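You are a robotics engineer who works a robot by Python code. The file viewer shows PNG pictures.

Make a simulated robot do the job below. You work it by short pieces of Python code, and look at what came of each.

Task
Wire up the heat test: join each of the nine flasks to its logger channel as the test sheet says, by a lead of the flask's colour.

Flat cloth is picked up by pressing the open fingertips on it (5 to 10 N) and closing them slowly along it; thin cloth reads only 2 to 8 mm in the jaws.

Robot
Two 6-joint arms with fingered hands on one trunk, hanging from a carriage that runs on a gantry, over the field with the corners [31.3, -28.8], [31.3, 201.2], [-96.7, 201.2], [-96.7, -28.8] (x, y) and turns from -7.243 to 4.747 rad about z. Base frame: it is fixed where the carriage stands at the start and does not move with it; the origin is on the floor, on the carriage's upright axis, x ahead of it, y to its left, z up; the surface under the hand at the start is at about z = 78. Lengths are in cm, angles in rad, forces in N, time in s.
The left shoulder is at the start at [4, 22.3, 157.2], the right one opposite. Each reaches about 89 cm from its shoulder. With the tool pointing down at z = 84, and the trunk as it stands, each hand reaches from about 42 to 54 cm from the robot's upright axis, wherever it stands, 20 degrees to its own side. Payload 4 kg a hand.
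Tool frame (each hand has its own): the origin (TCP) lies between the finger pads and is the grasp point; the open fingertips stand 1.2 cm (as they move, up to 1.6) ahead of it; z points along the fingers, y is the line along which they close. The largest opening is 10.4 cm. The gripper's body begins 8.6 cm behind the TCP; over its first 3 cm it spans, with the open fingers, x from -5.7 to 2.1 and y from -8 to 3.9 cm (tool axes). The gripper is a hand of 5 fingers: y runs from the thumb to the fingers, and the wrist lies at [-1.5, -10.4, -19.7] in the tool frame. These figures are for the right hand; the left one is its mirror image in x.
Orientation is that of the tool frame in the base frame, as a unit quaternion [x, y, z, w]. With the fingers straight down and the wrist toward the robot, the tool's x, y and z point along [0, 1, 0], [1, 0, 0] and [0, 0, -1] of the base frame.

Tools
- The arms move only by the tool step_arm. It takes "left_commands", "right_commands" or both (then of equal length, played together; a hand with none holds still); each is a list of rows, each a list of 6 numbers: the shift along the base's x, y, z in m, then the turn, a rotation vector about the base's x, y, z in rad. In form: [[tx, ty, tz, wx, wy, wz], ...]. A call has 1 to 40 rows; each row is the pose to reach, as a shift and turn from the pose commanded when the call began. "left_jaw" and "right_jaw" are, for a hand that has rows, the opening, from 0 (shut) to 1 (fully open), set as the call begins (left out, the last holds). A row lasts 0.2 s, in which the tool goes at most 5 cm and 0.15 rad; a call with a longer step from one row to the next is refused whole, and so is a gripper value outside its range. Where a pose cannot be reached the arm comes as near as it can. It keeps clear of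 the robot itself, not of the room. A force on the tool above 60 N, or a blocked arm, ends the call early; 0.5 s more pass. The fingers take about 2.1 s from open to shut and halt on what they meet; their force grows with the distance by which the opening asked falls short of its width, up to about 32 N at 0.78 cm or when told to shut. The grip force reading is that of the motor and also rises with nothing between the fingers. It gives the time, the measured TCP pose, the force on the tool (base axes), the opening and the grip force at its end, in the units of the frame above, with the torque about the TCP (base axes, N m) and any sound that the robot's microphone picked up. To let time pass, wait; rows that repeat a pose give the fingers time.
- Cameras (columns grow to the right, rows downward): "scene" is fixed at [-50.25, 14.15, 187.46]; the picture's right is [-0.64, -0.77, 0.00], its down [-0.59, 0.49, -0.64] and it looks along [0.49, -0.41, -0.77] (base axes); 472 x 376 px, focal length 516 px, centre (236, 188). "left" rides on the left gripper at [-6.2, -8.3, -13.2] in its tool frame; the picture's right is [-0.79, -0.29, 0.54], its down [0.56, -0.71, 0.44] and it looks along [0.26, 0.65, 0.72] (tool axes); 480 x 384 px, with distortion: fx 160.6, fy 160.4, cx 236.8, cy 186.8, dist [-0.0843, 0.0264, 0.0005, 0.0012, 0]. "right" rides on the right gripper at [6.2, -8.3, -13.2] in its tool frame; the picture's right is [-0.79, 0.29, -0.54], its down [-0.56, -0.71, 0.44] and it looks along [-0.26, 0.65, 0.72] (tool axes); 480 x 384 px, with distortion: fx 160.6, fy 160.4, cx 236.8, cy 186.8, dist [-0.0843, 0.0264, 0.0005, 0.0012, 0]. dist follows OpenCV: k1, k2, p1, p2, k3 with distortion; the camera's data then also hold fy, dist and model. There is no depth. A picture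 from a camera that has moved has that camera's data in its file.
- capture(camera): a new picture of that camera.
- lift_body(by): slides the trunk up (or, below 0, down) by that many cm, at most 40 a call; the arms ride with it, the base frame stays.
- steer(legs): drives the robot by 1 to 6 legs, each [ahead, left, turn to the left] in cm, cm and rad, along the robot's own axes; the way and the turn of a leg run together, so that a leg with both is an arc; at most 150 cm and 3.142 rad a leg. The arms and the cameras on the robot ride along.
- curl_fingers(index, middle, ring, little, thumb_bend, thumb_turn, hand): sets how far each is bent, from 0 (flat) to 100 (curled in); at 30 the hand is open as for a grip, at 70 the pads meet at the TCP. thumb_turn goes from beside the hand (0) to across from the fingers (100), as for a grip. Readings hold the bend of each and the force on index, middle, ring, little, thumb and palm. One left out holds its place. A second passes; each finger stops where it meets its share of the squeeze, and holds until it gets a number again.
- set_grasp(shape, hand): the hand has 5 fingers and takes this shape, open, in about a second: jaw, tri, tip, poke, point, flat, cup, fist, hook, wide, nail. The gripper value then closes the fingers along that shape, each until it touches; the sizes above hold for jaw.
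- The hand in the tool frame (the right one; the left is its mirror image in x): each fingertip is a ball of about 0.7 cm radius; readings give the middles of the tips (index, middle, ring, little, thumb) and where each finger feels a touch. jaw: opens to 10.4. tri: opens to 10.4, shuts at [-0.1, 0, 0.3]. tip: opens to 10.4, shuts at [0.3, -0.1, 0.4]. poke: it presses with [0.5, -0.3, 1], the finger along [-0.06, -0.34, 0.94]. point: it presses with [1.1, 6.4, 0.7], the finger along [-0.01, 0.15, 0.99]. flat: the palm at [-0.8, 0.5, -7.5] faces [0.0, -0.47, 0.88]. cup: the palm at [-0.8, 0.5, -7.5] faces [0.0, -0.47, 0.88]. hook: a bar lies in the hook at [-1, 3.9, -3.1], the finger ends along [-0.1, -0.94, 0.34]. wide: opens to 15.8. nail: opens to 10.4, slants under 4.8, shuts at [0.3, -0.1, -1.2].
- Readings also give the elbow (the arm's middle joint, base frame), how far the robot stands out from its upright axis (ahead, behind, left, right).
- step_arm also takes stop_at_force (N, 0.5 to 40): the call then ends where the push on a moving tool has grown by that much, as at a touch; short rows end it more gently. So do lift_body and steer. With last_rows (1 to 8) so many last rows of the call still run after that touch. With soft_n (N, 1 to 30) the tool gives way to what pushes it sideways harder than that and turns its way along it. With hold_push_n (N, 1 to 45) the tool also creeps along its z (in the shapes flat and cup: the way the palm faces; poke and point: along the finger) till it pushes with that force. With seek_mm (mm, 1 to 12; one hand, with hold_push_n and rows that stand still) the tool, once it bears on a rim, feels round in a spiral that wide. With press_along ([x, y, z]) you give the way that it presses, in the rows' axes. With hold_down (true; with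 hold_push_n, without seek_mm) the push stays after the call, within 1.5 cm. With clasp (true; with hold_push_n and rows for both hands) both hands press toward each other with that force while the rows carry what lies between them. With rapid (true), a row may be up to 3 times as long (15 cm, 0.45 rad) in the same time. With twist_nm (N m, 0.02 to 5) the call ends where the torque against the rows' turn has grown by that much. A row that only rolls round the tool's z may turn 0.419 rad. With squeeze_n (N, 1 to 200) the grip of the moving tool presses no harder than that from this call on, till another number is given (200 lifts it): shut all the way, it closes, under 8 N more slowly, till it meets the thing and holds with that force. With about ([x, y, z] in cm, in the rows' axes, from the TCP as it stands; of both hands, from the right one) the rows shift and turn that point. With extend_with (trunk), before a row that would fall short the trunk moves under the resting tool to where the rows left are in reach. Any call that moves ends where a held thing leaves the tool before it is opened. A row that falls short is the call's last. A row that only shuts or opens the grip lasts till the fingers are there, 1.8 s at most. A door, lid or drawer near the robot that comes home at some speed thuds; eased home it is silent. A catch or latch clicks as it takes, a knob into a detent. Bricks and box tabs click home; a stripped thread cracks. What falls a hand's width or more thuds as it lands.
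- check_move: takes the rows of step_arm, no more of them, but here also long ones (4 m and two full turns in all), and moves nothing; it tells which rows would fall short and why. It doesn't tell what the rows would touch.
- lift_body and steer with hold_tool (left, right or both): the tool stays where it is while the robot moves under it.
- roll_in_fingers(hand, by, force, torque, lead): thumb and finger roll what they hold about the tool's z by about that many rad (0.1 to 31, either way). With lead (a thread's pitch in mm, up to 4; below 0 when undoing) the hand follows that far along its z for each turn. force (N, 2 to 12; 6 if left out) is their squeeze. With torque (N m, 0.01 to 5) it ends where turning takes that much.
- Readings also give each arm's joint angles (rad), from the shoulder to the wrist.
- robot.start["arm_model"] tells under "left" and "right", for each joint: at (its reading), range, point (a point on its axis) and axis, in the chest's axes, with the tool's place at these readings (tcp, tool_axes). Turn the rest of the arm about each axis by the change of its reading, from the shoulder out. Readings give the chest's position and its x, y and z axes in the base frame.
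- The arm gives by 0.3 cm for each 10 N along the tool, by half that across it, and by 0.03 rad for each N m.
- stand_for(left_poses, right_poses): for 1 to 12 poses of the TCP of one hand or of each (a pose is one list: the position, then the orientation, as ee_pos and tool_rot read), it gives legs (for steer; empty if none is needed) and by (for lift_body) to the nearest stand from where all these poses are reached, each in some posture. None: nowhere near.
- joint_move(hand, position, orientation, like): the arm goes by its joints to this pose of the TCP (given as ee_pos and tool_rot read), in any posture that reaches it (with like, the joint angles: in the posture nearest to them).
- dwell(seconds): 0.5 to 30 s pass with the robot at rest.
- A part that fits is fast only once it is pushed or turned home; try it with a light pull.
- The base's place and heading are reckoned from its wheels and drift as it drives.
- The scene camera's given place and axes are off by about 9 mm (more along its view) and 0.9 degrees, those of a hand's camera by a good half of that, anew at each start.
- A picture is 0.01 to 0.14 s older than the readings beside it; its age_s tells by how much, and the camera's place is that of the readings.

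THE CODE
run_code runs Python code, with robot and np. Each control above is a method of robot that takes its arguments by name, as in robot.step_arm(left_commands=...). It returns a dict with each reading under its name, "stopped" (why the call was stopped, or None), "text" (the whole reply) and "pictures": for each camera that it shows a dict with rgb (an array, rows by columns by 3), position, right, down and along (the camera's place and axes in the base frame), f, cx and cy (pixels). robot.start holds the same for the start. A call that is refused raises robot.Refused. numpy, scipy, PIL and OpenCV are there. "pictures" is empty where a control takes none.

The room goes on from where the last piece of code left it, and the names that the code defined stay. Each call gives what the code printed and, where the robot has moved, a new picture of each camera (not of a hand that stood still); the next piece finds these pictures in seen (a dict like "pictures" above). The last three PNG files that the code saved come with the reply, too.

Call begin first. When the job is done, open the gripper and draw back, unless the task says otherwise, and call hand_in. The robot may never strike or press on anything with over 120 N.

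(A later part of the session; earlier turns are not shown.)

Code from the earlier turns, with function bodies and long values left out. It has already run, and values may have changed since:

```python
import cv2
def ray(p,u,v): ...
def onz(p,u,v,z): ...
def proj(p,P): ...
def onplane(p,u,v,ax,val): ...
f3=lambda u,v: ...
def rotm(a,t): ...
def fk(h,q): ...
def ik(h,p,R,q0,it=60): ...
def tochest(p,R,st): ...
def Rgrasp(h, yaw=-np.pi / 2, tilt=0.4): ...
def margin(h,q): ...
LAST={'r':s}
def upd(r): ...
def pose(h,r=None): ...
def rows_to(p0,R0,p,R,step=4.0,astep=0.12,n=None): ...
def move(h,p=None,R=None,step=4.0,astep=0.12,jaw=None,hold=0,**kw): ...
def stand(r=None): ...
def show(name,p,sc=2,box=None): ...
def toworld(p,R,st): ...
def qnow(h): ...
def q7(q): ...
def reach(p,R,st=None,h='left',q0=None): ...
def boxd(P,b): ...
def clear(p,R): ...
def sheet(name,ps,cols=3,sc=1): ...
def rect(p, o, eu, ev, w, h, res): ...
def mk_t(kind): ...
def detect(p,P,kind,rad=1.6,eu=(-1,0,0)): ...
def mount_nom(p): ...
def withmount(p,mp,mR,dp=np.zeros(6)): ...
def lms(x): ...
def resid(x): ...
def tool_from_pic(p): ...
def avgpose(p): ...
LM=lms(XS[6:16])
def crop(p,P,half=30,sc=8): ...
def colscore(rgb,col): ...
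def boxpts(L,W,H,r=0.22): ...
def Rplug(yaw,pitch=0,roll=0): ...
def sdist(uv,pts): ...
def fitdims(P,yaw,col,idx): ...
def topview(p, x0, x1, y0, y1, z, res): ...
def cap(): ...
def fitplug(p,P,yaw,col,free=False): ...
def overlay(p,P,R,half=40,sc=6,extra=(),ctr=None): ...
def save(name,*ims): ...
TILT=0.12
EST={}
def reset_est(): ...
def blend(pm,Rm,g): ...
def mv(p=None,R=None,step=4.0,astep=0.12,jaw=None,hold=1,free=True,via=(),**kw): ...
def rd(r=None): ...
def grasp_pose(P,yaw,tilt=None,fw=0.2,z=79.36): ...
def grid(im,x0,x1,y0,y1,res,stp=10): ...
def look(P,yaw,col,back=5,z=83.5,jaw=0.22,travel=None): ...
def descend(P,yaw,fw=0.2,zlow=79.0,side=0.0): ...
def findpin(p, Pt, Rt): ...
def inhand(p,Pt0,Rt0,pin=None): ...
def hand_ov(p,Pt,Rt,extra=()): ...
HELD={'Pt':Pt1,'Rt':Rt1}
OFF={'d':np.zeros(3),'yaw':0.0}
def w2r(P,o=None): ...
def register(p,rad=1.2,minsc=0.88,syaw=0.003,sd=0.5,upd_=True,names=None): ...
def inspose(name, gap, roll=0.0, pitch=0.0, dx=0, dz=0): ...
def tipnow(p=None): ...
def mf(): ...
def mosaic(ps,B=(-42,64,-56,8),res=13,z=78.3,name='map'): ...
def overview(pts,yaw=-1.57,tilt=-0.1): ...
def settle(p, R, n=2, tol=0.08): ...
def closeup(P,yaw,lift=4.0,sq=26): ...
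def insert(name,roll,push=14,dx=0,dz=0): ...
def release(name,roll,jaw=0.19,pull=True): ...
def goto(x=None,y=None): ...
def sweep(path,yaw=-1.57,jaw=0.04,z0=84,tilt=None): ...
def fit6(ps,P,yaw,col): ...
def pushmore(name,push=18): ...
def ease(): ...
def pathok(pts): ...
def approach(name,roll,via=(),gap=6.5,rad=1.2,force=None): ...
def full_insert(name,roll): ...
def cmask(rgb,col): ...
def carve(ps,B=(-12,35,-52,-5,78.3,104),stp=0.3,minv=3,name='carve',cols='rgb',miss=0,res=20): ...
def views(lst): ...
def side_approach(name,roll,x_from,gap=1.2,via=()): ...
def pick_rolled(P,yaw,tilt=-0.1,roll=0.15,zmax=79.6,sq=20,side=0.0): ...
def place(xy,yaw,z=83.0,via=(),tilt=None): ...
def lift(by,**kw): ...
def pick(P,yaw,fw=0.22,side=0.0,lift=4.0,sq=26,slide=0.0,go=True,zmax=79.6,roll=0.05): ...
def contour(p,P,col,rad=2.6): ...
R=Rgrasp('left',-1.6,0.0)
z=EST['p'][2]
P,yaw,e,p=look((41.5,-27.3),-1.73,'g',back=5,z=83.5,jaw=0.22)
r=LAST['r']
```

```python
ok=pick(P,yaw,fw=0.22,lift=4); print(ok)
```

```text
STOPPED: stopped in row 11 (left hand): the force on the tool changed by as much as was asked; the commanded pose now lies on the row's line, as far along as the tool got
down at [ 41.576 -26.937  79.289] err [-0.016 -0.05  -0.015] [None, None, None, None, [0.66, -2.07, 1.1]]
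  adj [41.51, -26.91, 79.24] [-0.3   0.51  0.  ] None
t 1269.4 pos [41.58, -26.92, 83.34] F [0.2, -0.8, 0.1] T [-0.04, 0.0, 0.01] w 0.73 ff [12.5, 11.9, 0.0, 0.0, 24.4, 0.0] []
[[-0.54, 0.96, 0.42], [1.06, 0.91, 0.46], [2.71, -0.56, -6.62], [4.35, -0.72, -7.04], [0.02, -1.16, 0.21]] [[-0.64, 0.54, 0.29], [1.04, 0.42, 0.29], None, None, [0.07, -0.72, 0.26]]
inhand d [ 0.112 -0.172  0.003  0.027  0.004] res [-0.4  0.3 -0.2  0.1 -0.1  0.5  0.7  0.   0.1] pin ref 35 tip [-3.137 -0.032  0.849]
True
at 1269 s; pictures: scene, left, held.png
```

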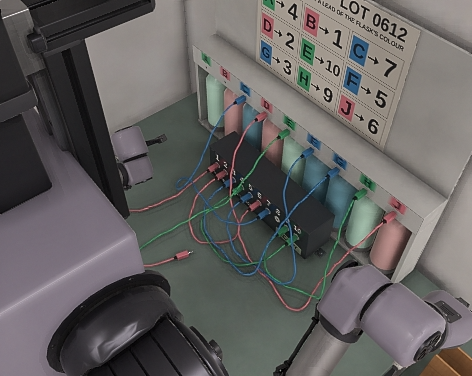

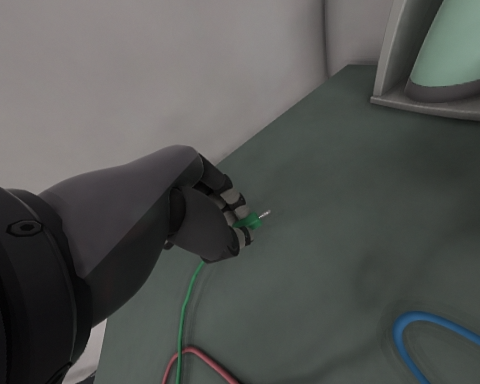

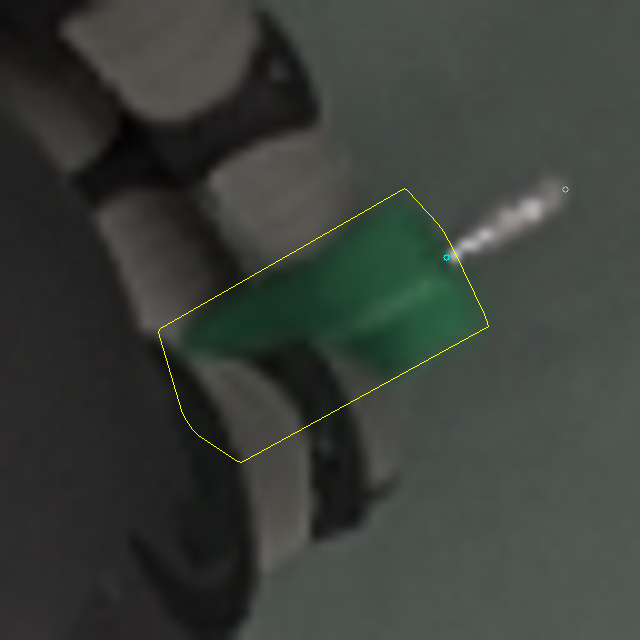

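```python
path=[((41,-26,92),Rgrasp('left',-1.65,TILT)),((40,-27,101),Rgrasp('left',-1.57,TILT))]; print(pathok(path))
assert pathok(path)>0.1
r=mv(*path[-1],via=path[:-1],step=2.5,stop_at_force=3); rd(); assert not r['stopped']
lift(3); goto(x=-10,y=5.5); print(pose('left')[0],pose('right')[0])
p=approach('A',0.0,force=4,rad=1.4)
HELD['Pt'],HELD['Rt']=inhand(p,HELD['Pt'],HELD['Rt']); save('app',hand_ov(p,HELD['Pt'],HELD['Rt']))
```

```text
0.27
t 1277.1 pos [40.04, -26.87, 101.03] F [-0.5, 0.3, -1.1] T [-0.02, -0.03, 0.0] w 0.64 ff [12.6, 11.2, 0.1, 0.0, 23.9, 0.0] []
stand (-10.04, 5.5, -1.594, 145.39)
[ 42.07 -34.52 103.97] [-41.37 -36.53 115.73]
path margin 0.29
reg ['A', 'B'] d [-0.088 -0.067 -0.018] yaw 0.0001 rms 0.0
t 1284.3 pos [42.45, -42.86, 102.41] F [-0.3, -0.1, 0.2] T [-0.01, 0.01, -0.01] w 0.68 ff [12.3, 12.4, 0.0, 0.0, 24.8, 0.0] []
inhand d [0.044 0.007 0.027 0.014 0.015] res [-0.2  0.8 -0.3  0.3  0.3  0.8  0.3  0.3  0.4] pin ref 35 tip [-3.187  0.021  0.786]
at 1284 s; pictures: scene, right, left, app.png
```

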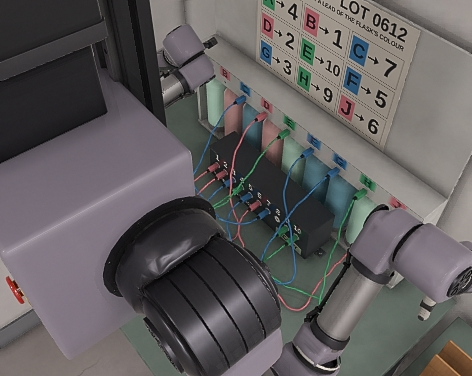

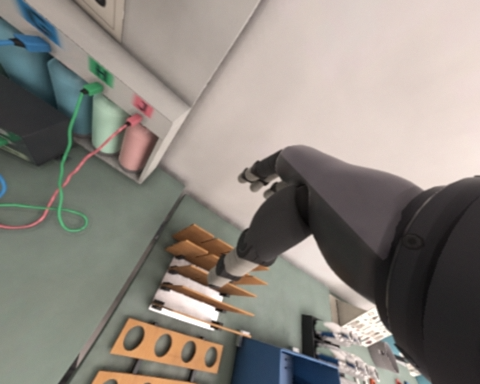

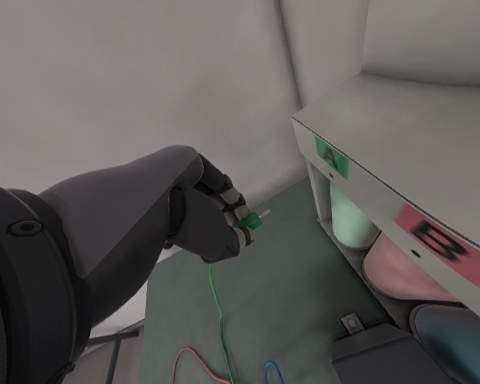

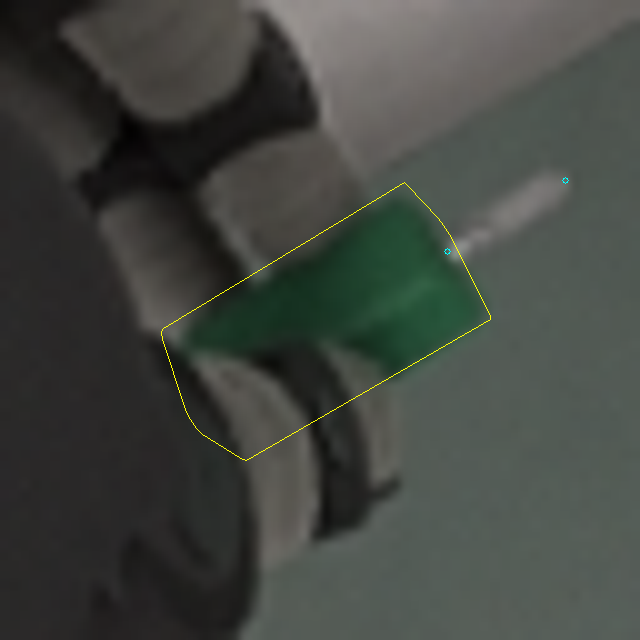

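```python
mv(*inspose('A',3,0.0),step=1.5,hold=0)
ok=full_insert('A',0.0)
print('ok',ok)
if ok: release('A',0.0)
```

```text
tip-socket [0.055 0.549 0.007]
STOPPED: stopped in row 8 (left hand): the force on the tool changed by as much as was asked; the commanded pose now lies on the row's line, as far along as the tool got
touch at [ 0.085 -0.058 -0.085] [[-0.72, 0.58, 0.37], [1.06, 0.43, 0.26], None, None, [-0.01, -0.83, 0.31]]
STOPPED: stopped in row 4 (left hand): it sank and bears again, or is held from two sides; the commanded pose is now the measured one
end at [ 0.043 -1.26   0.201] heard None snap ['heard: snap'] [-0.52  5.01  0.87]
t 1293.8 pos [42.47, -50.84, 102.63] F [-2.0, 0.5, 0.7] T [0.01, 0.01, -0.09] w 0.65 ff [12.3, 10.9, 0.0, 0.1, 24.7, 0.1] [('heard', 'snap')]
seated True
ok True
pull -4.6 moved [-0.04  0.05  0.01] None
press 1.2 None
t 1298.3 pos [42.48, -50.92, 102.6] F [0.0, -0.8, 0.1] T [-0.02, 0.01, -0.01] w 2.18 ff [0.0, 0.1, 0.0, 0.0, 0.0, 0.0] []
reg ['B'] d [-0.052 -0.085  0.   ] yaw 0.0001 rms 0.0
at 1304 s; pictures: scene, left, seat.png
```

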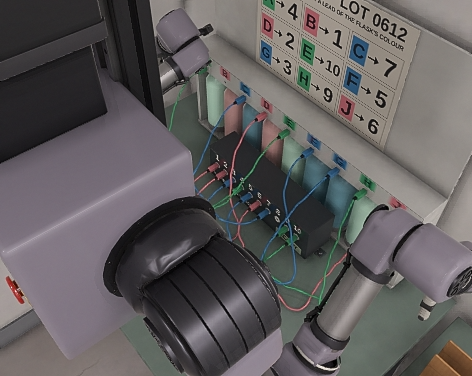

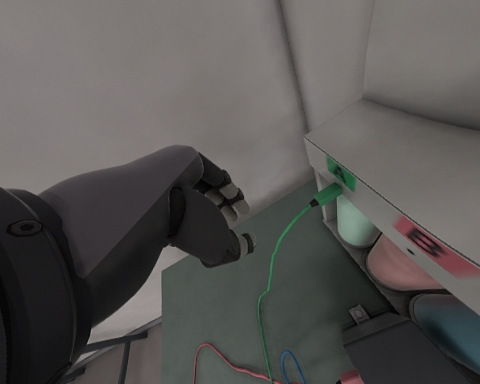

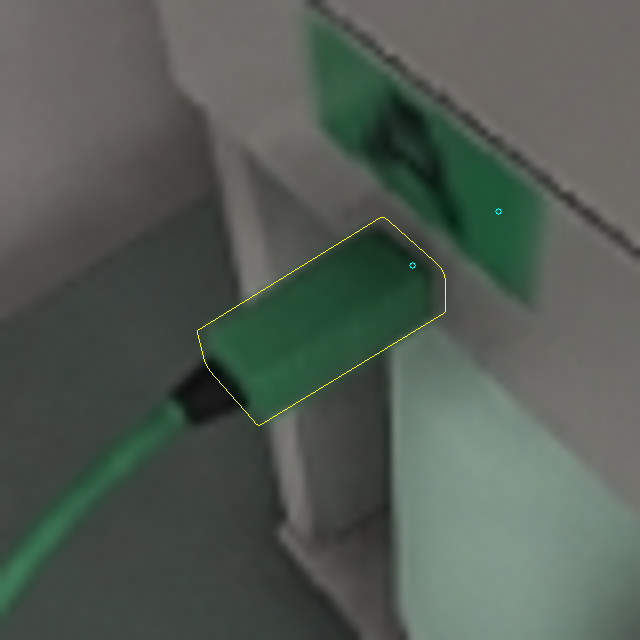

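```python
pA,RA=inspose('A',-1.3,0.0); print(pA)
up=-RA[:,2]
mv(pA+up*3+[0,0.9,0],RA,step=2,hold=2,stop_at_force=3)
r=mv(pA,RA,via=[(pA+[0,0.35,0.1],RA)],step=0.5,hold=2,stop_at_force=3); rd()
p=cap(); save('ov',overlay(p,w2r(LM['A']+[0,1.5,0]),Rplug(-np.pi/2+OFF['yaw'],0,0),40,8))
```

```text
[ 42.449 -50.855 102.433]
t 1310.4 pos [42.51, -50.94, 102.36] F [-0.4, -0.8, -0.5] T [0.0, -0.03, 0.02] w 2.18 ff [0.0, 0.0, 0.0, 0.1, 0.0, 0.0] []
at 1310 s; pictures: scene, left, ov.png
```

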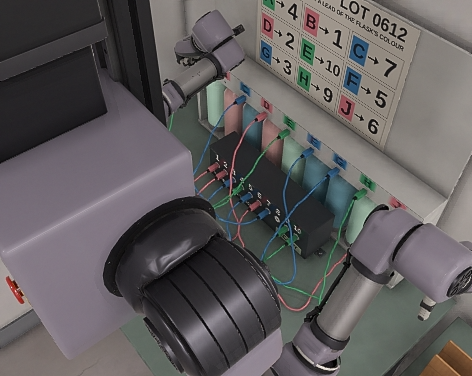

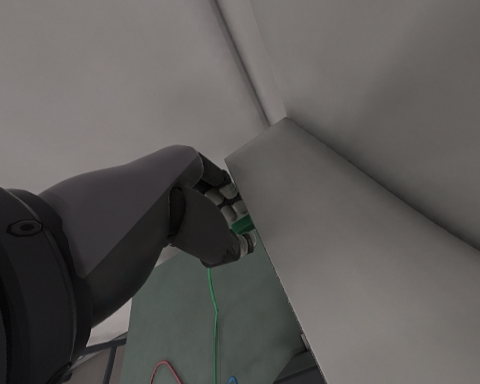

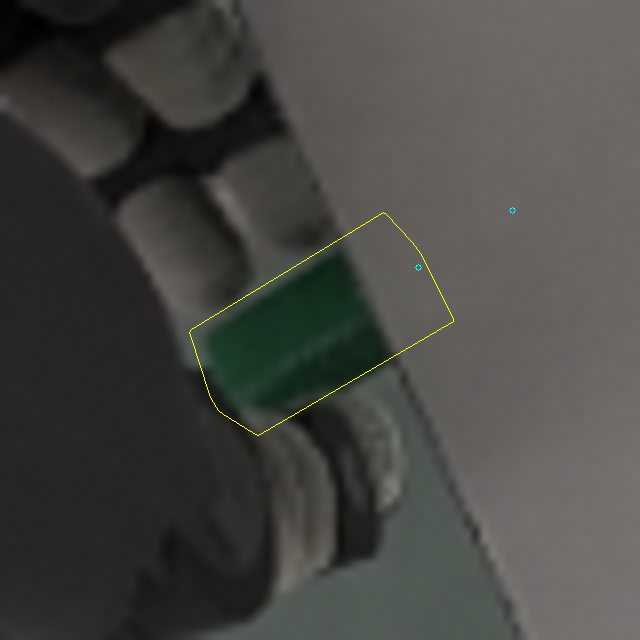

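```python
mv(EST['p']+[0,0.15,0.05],hold=1,free=False)
r=mv(jaw=0.0,hold=4,free=False,squeeze_n=26); reset_est(); rd(); y0=pose('left')[0][1]
pushmore('A',15); ease(); rd()
r=mv(EST['p']+[0,max(mf()[1],0)*0.04,0],hold=4,free=False); reset_est(); rd(); print('deeper by',y0-pose('left')[0][1])
```

```text
t 1312.9 pos [42.36, -50.68, 102.51] F [-0.6, -1.9, -0.7] T [-0.02, 0.02, 0.0] w 0.68 ff [11.5, 12.9, 0.0, 0.1, 24.4, 0.0] []
end at [ 0.263 -1.542  0.006] None [-0.75 11.75  2.87] [[-0.6, 0.51, 0.32], [1.03, 0.45, 0.32], None, None, [0.13, -0.77, 0.34]]
t 1315.1 pos [42.59, -51.07, 102.53] F [-0.9, 15.0, 4.0] T [0.01, 0.01, -0.02] w 0.63 ff [11.9, 13.3, 0.0, 0.0, 26.3, 0.0] []
eased [-0.64 11.03  2.35]
t 1316.2 pos [42.56, -51.03, 102.56] F [-1.2, 9.9, 2.5] T [0.06, 0.02, -0.04] w 0.62 ff [11.8, 12.9, 0.1, 0.0, 25.8, 0.1] []
t 1317.5 pos [42.49, -50.88, 102.62] F [-1.8, 3.3, 0.7] T [0.02, -0.03, -0.06] w 0.62 ff [11.4, 12.8, 0.0, 0.0, 25.2, 0.1] []
deeper by 0.20000000000000284
at 1318 s; pictures: scene, left
```

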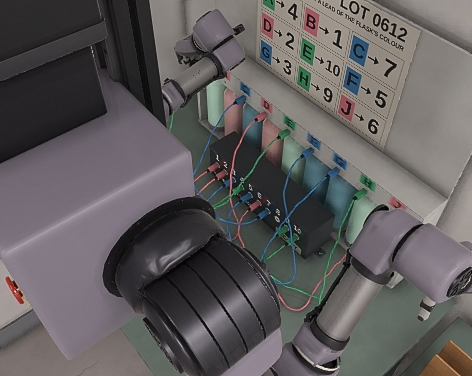

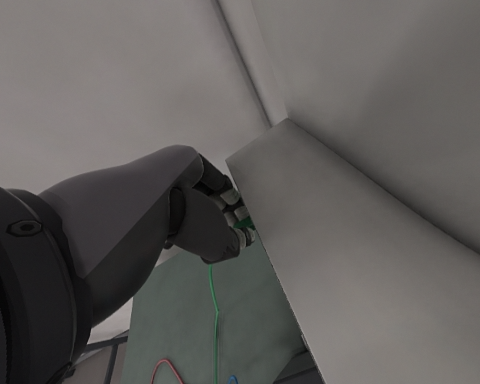

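```python
release('A',0.0)
```

```text
pull -2.0 moved [-0.03  0.05 -0.04] None
press 3.0 None
t 1323.3 pos [42.61, -51.01, 102.57] F [-0.1, 0.4, -0.1] T [0.01, -0.02, 0.04] w 2.18 ff [0.0, 0.0, 0.1, 0.0, 0.0, 0.0] []
reg ['B'] d [-0.042 -0.068 -0.   ] yaw 0.0001 rms 0.0
at 1329 s; pictures: scene, left, seat.png
```

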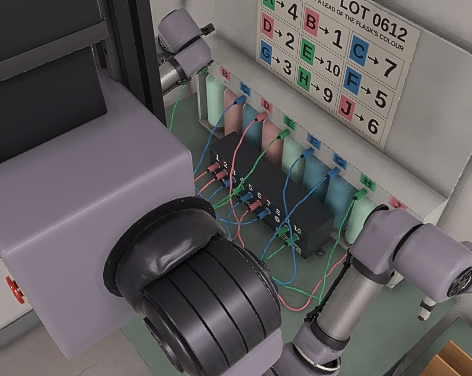

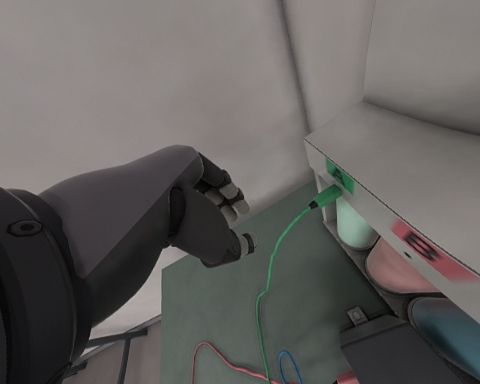

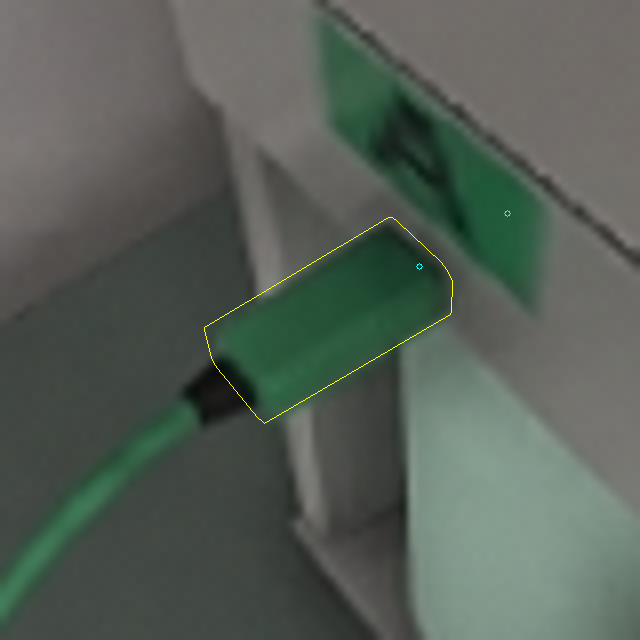

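```python
R=Rgrasp('left',-1.57,TILT)
mv((41,-33,106),R,step=3,stop_at_force=4); goto(y=14); goto(x=-36,y=14); lift(-3); print(pose('left')[0])
ps=views((((22,-20,98),-1.57,TILT),((14,-12,92),-1.7,TILT)))
mosaic(ps,B=(-2,46,-42,2),res=18,z=78.5)
```

```text
stand (-9.99, 13.82, -1.59, 145.28)
stand (-35.78, 14.21, -1.604, 145.32)
[ 15.12 -24.46 103.09]
at 1340 s; pictures: scene, right, left, map.png
```

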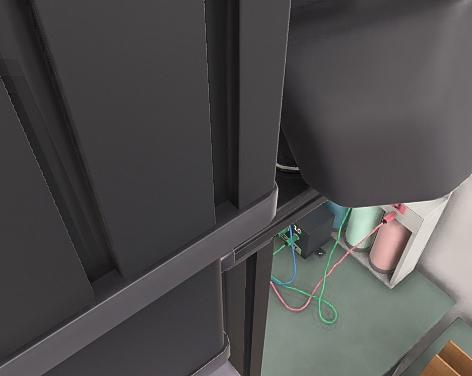

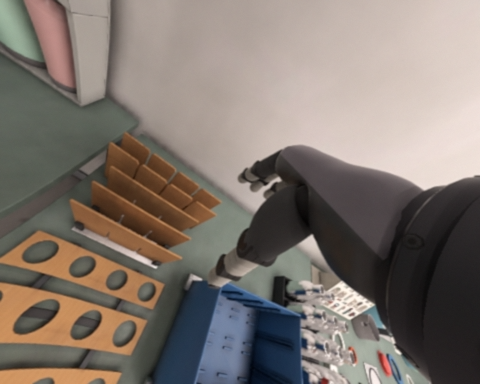

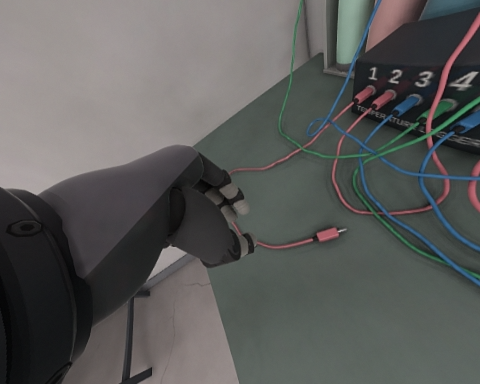

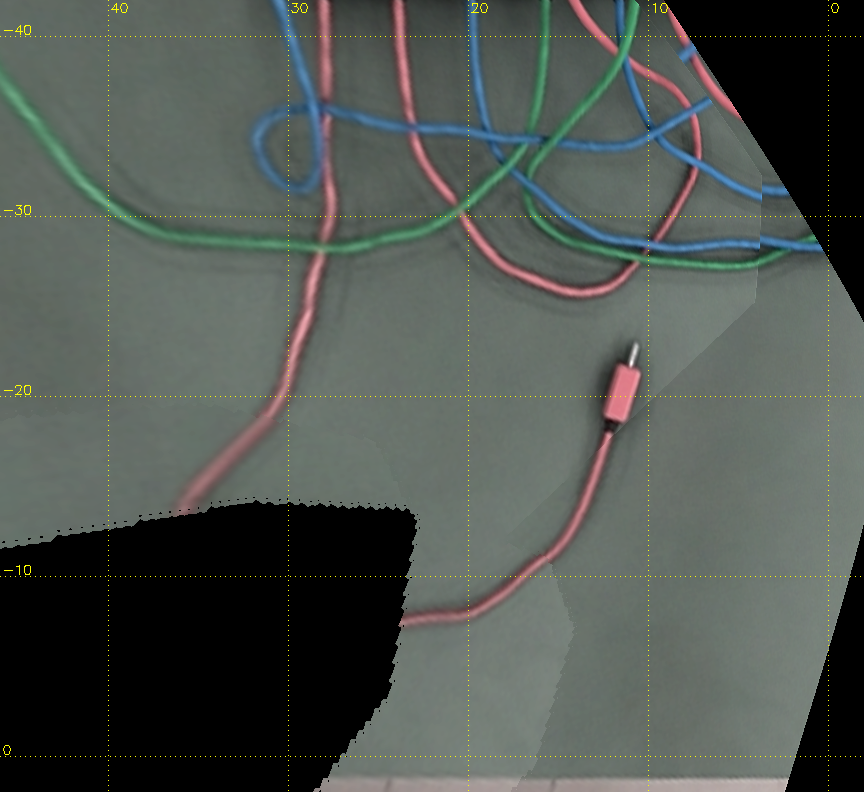

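```python
P,yaw,e,p=look((11.4,-20.1),-1.83,'r',back=5,z=83.5,jaw=0.22)
if e[1]>0.68:
    ok=pick(P,yaw,fw=0.22,lift=4); print(ok)
```

```text
plug [ 11.542 -20.219  78.7  ] -1.87 (0.11, 0.93)
STOPPED: stopped in row 11 (left hand): the force on the tool changed by as much as was asked; the commanded pose now lies on the row's line, as far along as the tool got
down at [ 11.772 -19.9    79.216] err [0.159 0.062 0.043] [None, None, None, None, [0.63, -2.14, 1.15]]
  adj [11.63, -20.01, 79.36] [-0.02  0.24 -0.19] None
t 1349.7 pos [11.75, -20.13, 83.37] F [0.9, -0.3, -1.2] T [-0.05, -0.01, 0.03] w 0.74 ff [11.1, 12.4, 0.1, 0.0, 23.7, 0.0] []
[[-0.63, 1.25, 0.47], [0.95, 1.05, 0.43], [2.74, -0.4, -6.64], [4.27, -0.84, -7.06], [-0.02, -1.1, 0.16]] [[-0.72, 0.69, 0.28], [1.03, 0.61, 0.36], None, None, [0.03, -0.59, 0.36]]
inhand d [-0.025  0.108  0.009  0.073 -0.001] res [ 0.1 -0.4  0.3  0.1 -1.3  1.5 -0.2  0.1 -0. ] pin ref 35 tip [-3.016  0.245  1.053]
True
at 1350 s; pictures: scene, left, ov.png, held.png
```

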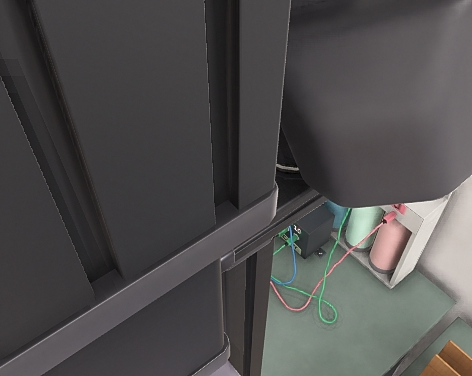

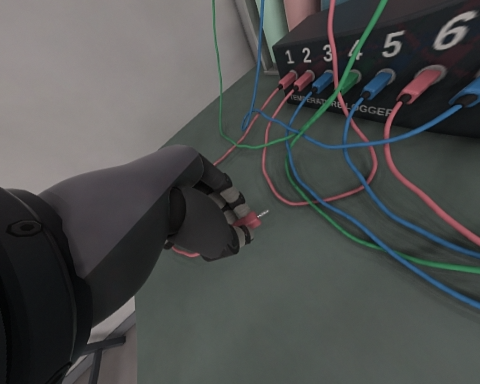

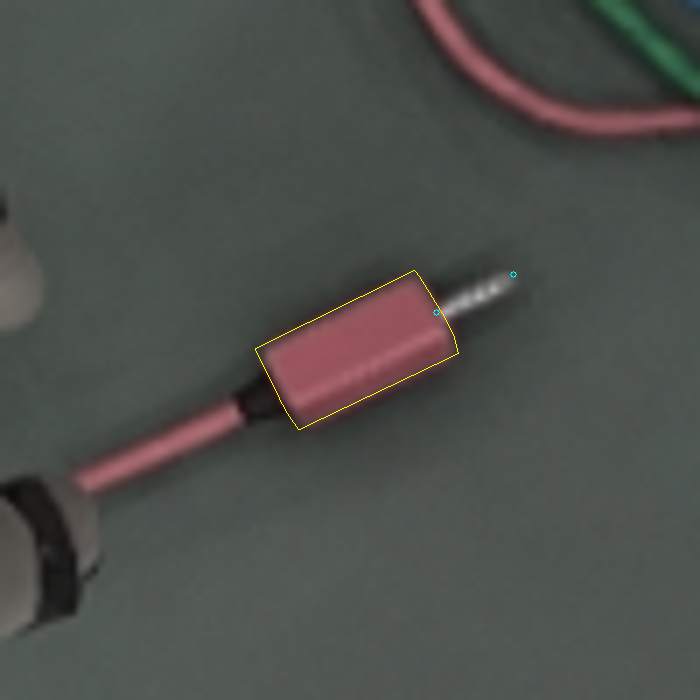

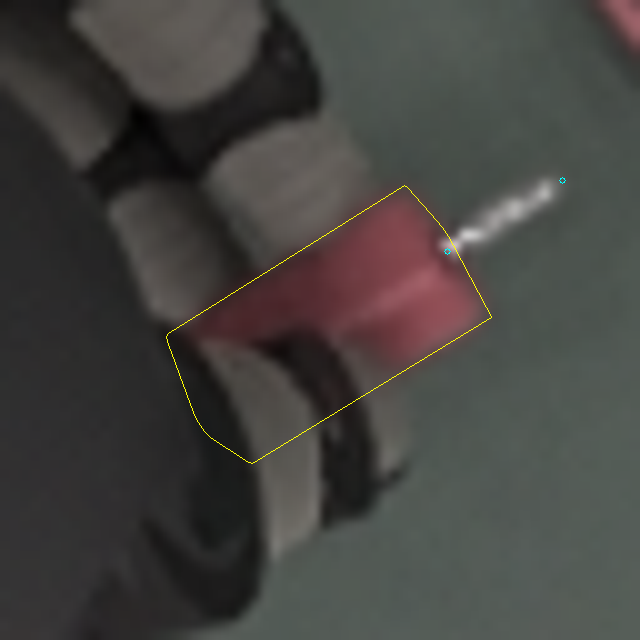

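```python
path=[((13,-21,92),Rgrasp('left',-1.7,TILT)),((16,-25,101),Rgrasp('left',-1.57,TILT))]; print(pathok(path))
assert pathok(path)>0.1
r=mv(*path[-1],via=path[:-1],step=2.5,stop_at_force=3); rd(); assert not r['stopped']
lift(3); goto(x=-17.5,y=14); rd(); goto(x=-17.5,y=5.5); print(pose('left')[0],pose('right')[0])
p=approach('B',0.0,force=4,rad=1.4)
HELD['Pt'],HELD['Rt']=inhand(p,HELD['Pt'],HELD['Rt']); save('app',hand_ov(p,HELD['Pt'],HELD['Rt']))
```

```text
0.26
t 1357.7 pos [15.86, -24.96, 101.11] F [-0.4, -0.5, 0.0] T [-0.02, -0.03, 0.0] w 0.81 ff [12.2, 12.8, 0.1, 0.0, 25.0, 0.0] []
stand (-17.68, 13.87, -1.598, 145.35)
t 1360.6 pos [33.99, -25.0, 104.07] F [0.0, -0.8, 0.2] T [-0.02, -0.03, 0.01] w 0.79 ff [11.5, 12.9, 0.0, 0.0, 24.5, 0.0] []
stand (-17.49, 5.5, -1.6, 145.25)
[ 34.27 -33.5  104.07] [-48.93 -36.48 115.87]
path margin 0.28
reg ['B'] d [-0.023 -0.048  0.   ] yaw 0.0001 rms 0.0
t 1367.4 pos [34.22, -43.18, 102.7] F [-0.3, -0.4, -0.7] T [0.0, 0.0, 0.02] w 0.82 ff [11.4, 14.3, 0.0, 0.1, 25.5, 0.0] []
inhand d [ 0.002 -0.042  0.112 -0.011  0.038] res [-0.1  0.7  0.1  1.   1.2  1.3  0.   1.1  1.1] pin ref 34 tip [-3.048  0.183  0.83 ]
at 1367 s; pictures: scene, right, left, app.png
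```

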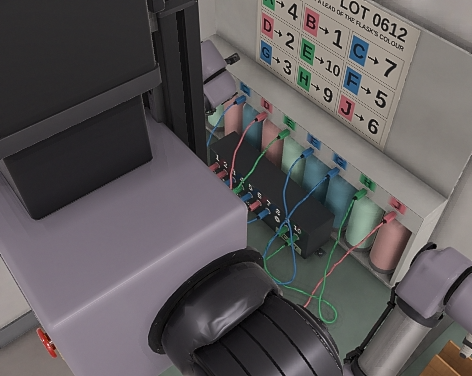

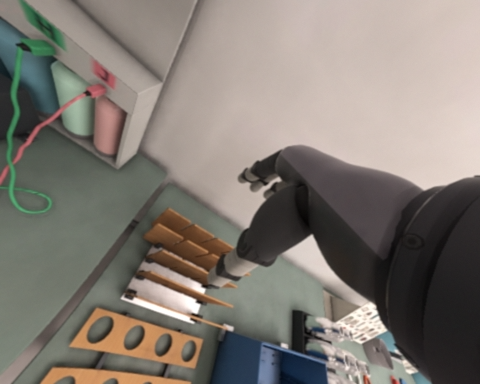

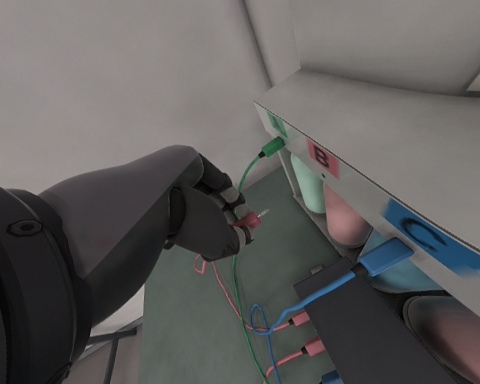

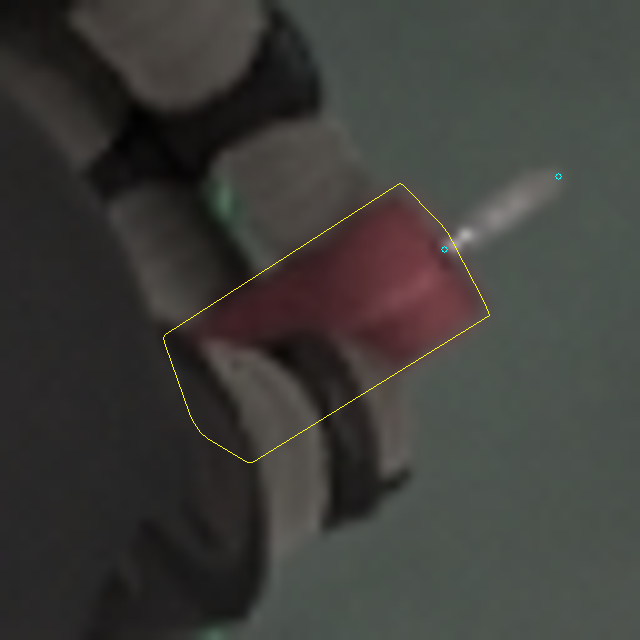

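```python
mv(*inspose('B',3,0.0),step=1.5,hold=0)
ok=full_insert('B',0.0)
print('ok',ok)
if ok: release('B',0.0)
```

```text
tip-socket [-0.128  0.589  0.041]
STOPPED: stopped in row 9 (left hand): the force on the tool changed by as much as was asked; the commanded pose now lies on the row's line, as far along as the tool got
touch at [ 0.119 -0.058 -0.029] [[-0.7, 0.71, 0.25], [0.98, 0.52, 0.24], None, None, [0.09, -0.74, 0.28]]
STOPPED: stopped in row 4 (left hand): it sank and bears again, or is held from two sides; the commanded pose is now the measured one
end at [ 0.083 -1.451  0.08 ] heard None snap ['heard: snap'] [-0.22  5.45  0.69]
t 1378.2 pos [34.51, -51.13, 102.6] F [0.2, 6.3, 0.8] T [-0.01, -0.01, -0.02] w 0.74 ff [12.3, 12.9, 0.0, 0.0, 24.5, 0.1] [('heard', 'snap')]
seated True
ok True
pull -2.9 moved [-0.21  0.09  0.09] None
press 6.6 None
t 1384.0 pos [34.52, -51.22, 102.87] F [0.4, 3.4, -0.1] T [-0.09, -0.05, 0.09] w 2.19 ff [3.2, 0.1, 0.1, 0.0, 0.0, 0.0] []
no landmarks
at 1390 s; pictures: scene, left, seat.png
```

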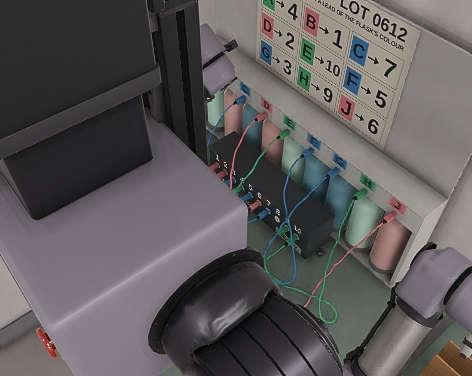

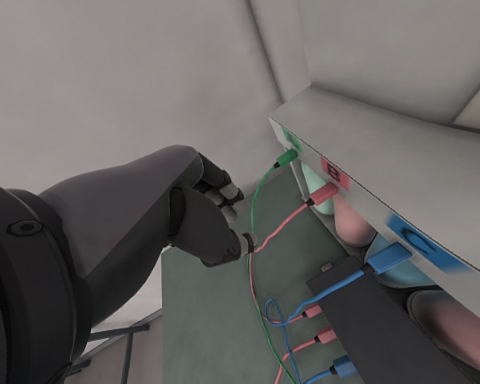

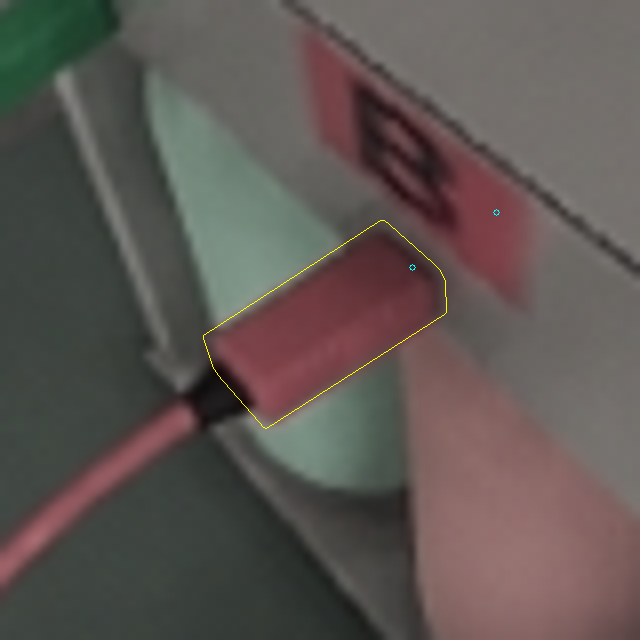

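```python
print(list(LM.keys()))
R=Rgrasp('left',-1.57,TILT)
mv((34,-33,107),R,step=3,stop_at_force=4); goto(y=14); goto(x=-36,y=14); lift(-3); print(pose('left')[0])
ps=views((((16,-19,89),-1.4,TILT),((6,-19,89),-1.4,TILT),((-3,-19,89),-1.4,TILT)))
sheet('sh',ps,2,1.5)
```

```text
['1', '2', '3', '4', '5', '6', '7', '8', '9', '10', 'A', 'B', 'C', 'D', 'E', 'F', 'G', 'H', 'J']
stand (-17.58, 14.17, -1.601, 145.23)
stand (-36.34, 13.86, -1.605, 145.33)
[ 15.17 -24.95 104.02]
at 1402 s; pictures: scene, right, left, sh.png
```

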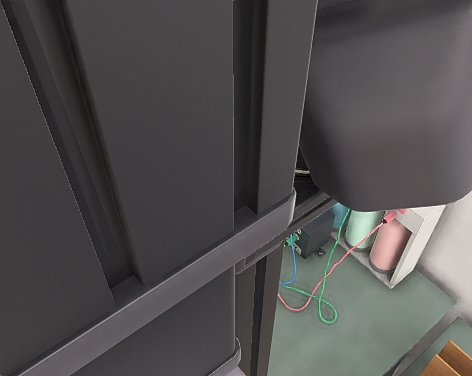

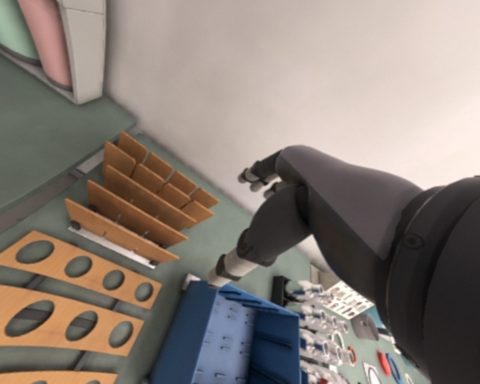

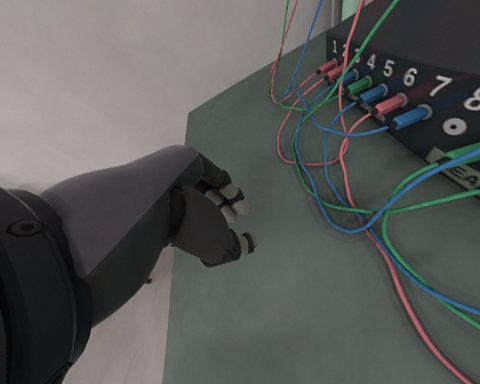

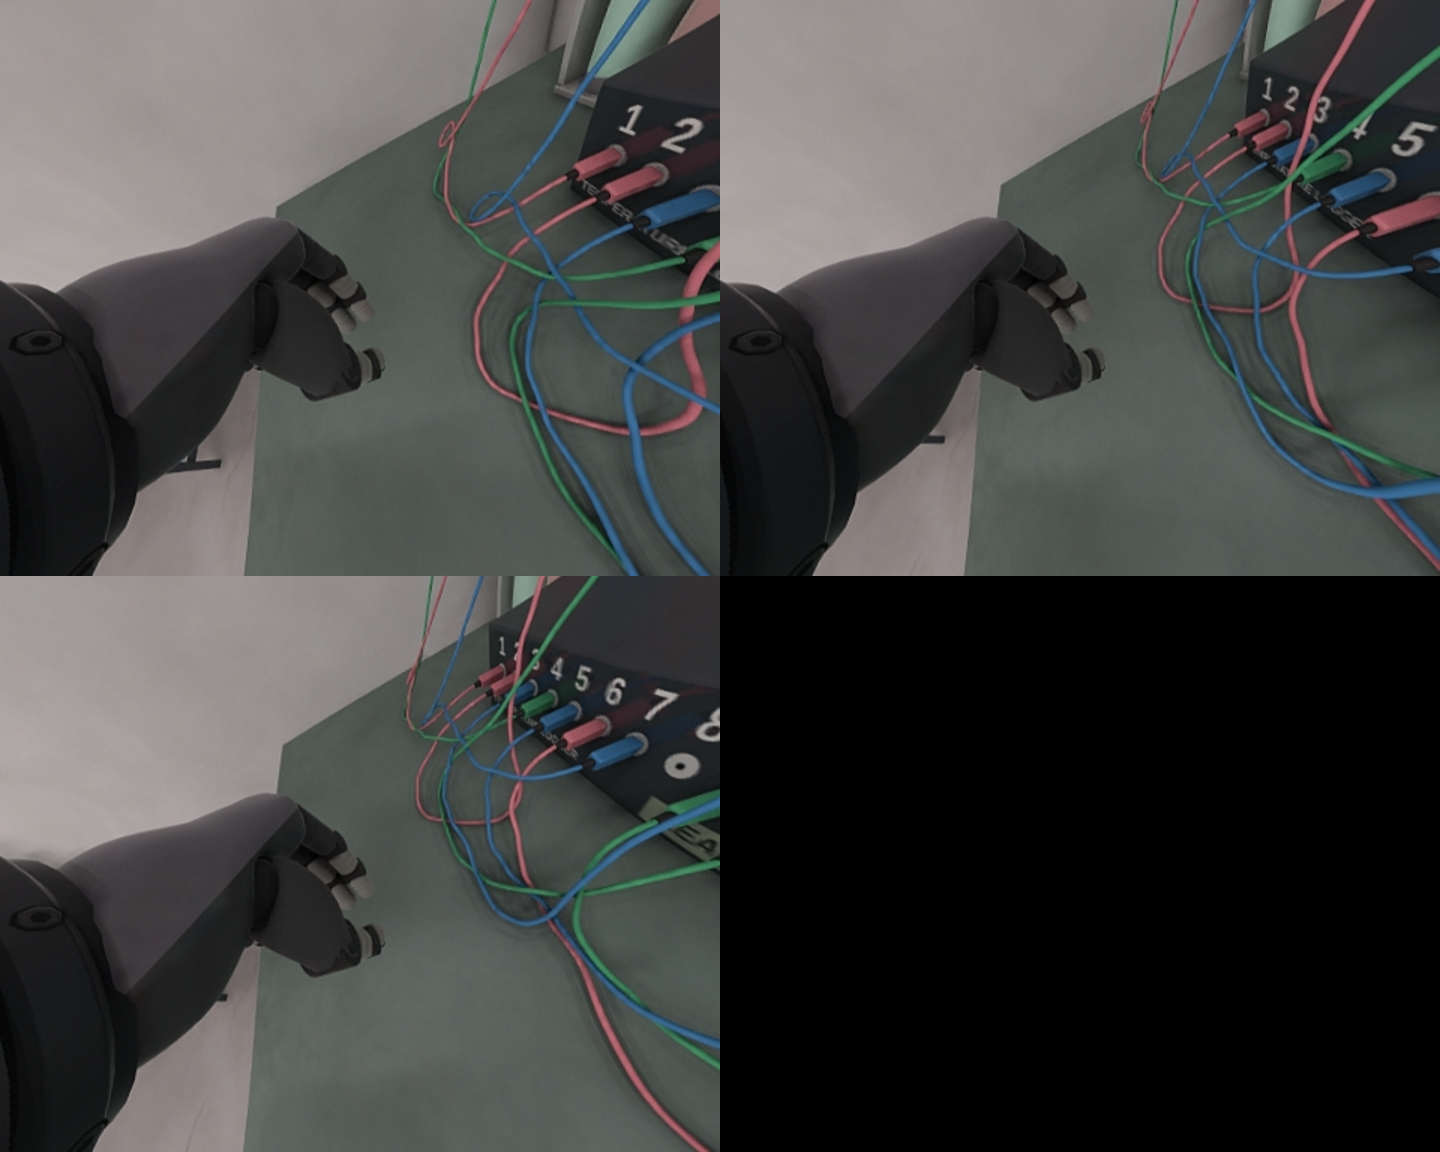

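```python
register(ps[2],rad=1.4)
mv((8,-19,95),Rgrasp('left',-1.57,TILT),step=3); goto(x=-56,y=14)
ps2=views((((-12,-19,90),-1.6,TILT),))
def tile(p,n,half=26,sc=6):
    im=overlay(p,w2r(LM[n]+[0,1.5,0]),Rplug(-np.pi/2+OFF['yaw'],0,0),half,sc).copy()
    cv2.putText(im,n,(5,25),cv2.FONT_HERSHEY_SIMPLEX,0.9,(255,255,255),2); return im
T=[tile(ps[0],'1'),tile(ps[0],'2'),tile(ps[1],'3'),tile(ps[1],'4'),tile(ps[1],'5'),tile(ps[2],'6'),tile(ps[2],'7'),tile(ps2[0],'9'),tile(ps2[0],'10')]
T=[cv2.resize(t,(312,312)) for t in T]
save('log',np.vstack([np.hstack(T[i:i+3]) for i in (0,3,6)]))
```

```text
reg ['8'] d [ 0.037  0.095 -0.006] yaw 0.0001 rms 0.0
stand (-56.15, 13.82, -1.598, 142.29)
at 1407 s; pictures: scene, right, left, log.png
```

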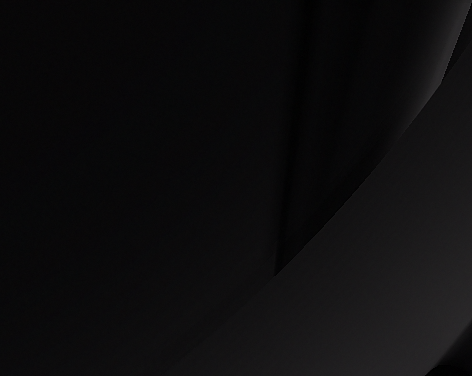

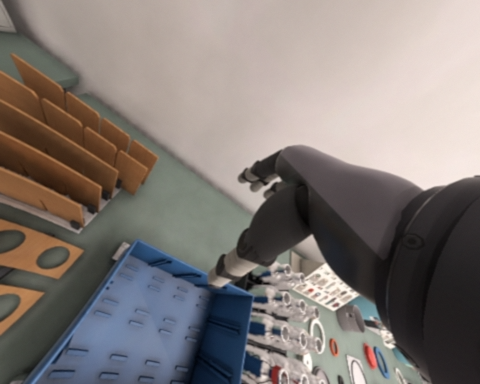

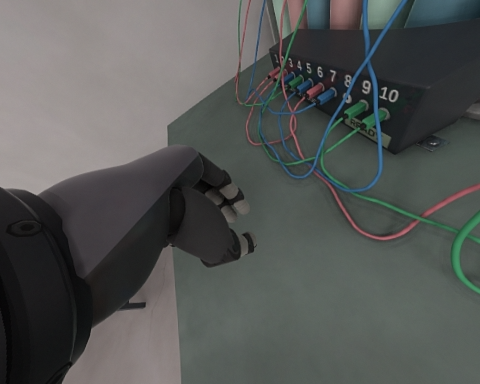

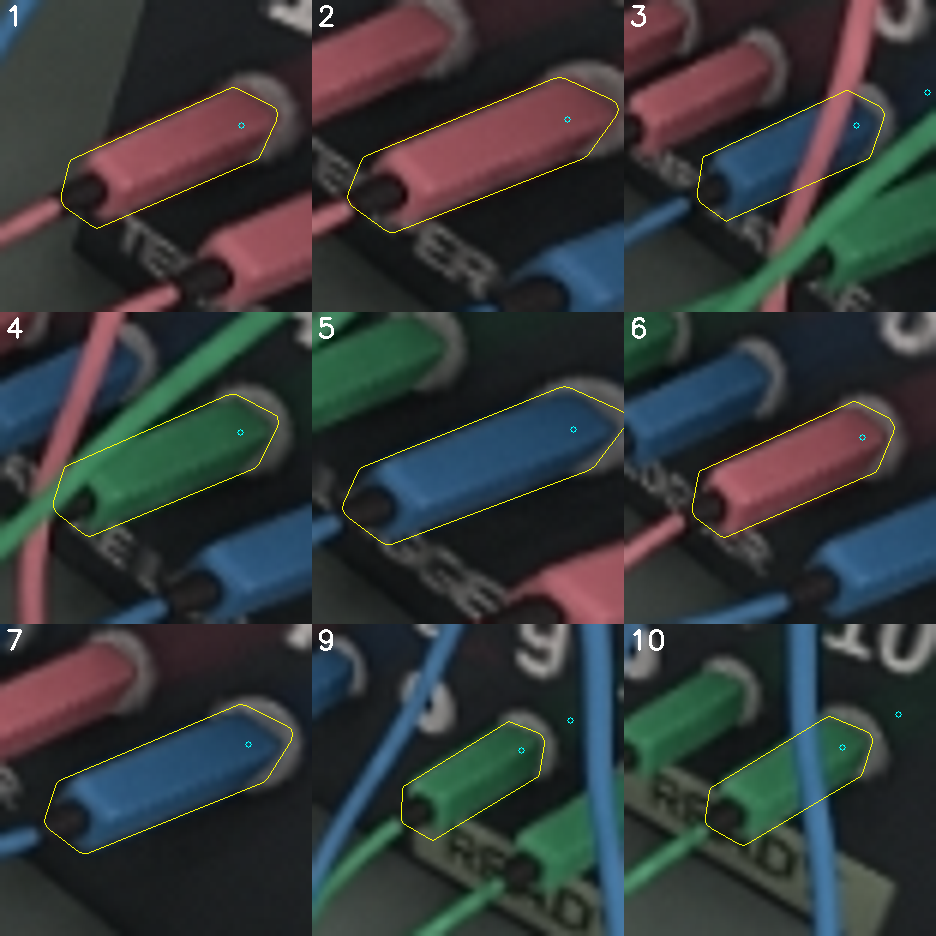

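```python
R=Rgrasp('left',-1.57,0.09)
mv((-9,-22,101),R,step=3,via=[((-11,-19,96),R)]); lift(7); goto(x=-64,y=6); print(pose('left')[0])
pr={}
for n in 'JHGF':
    v=views((((LM[n][0]-1.5,-40,109),-1.57,0.09),))
    if v: pr[n]=v[0]
mv((-4,-35,109),R); goto(x=-36,y=6); print(pose('left')[0])
for n in 'EDC':
    v=views((((LM[n][0]-1.5,-40,109),-1.57,0.09),))
    if v: pr[n]=v[0]
print(list(pr))
pr['B']=pr['A']=pr['C']
T=[cv2.resize(tile(pr[n],n,30,6),(312,312)) for n in 'ABCDEFGHJ' if n in pr]
while len(T)<9: T.append(np.zeros_like(T[0]))
save('rack',np.vstack([np.hstack(T[i:i+3]) for i in (0,3,6)]))
```

```text
stand (-63.97, 6.31, -1.6, 149.34)
[-16.92 -29.57 108.07]
stand (-35.16, 5.91, -1.602, 149.29)
[ 24.76 -35.56 109.  ]
['J', 'H', 'G', 'F', 'E', 'D', 'C']
at 1424 s; pictures: scene, right, left, rack.png
```

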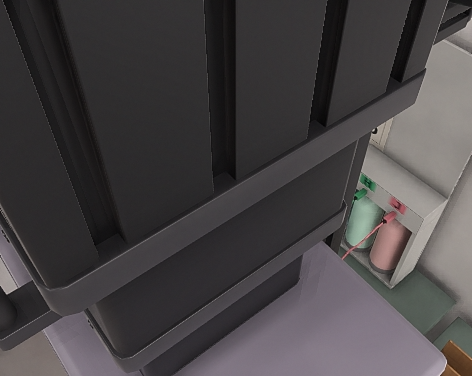

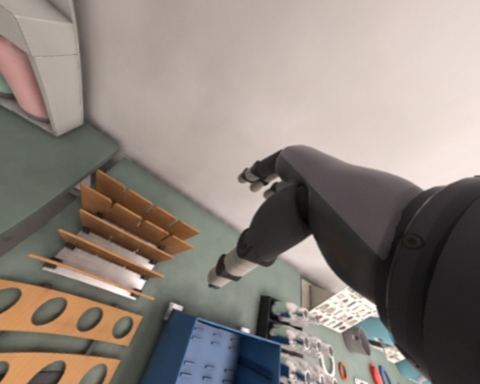

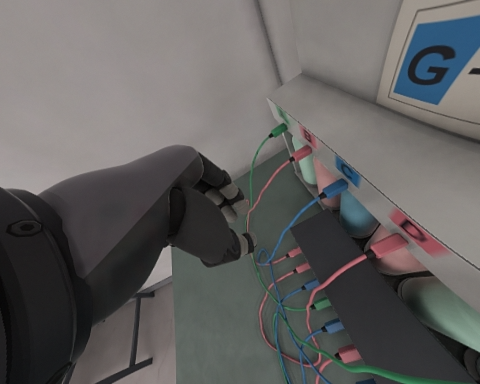

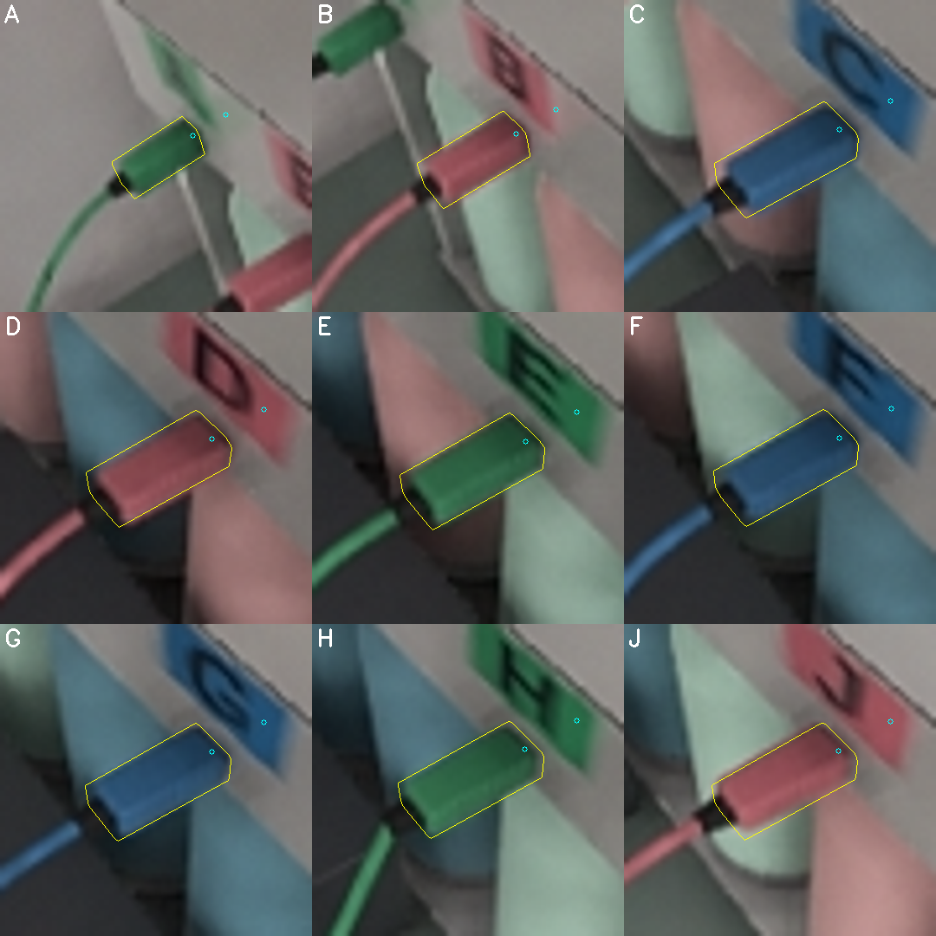

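```python
mv((16,-30,110),R,step=3,jaw=0.6); goto(y=30); goto(x=-36,y=62); rd()
print(pose('left')[0],pose('right')[0])
upd(robot.dwell(seconds=3))
s=robot.capture(camera='scene')['pictures']['scene']; show('sc',s,4,(150,0,440,340))
```

```text
stand (-35.32, 30.11, -1.604, 149.33)
stand (-35.78, 62.12, -1.603, 149.23)
t 1430.0 pos [15.11, 26.03, 109.84] F [0.2, 0.0, -0.5] T [0.03, -0.03, -0.01] w 6.02 ff [0.0, 0.1, 0.0, 0.1, 0.0, 0.0] []
[ 15.11  26.03 109.84] [-67.7   20.5  119.75]
at 1433 s; pictures: scene, right, left, sc.png
```

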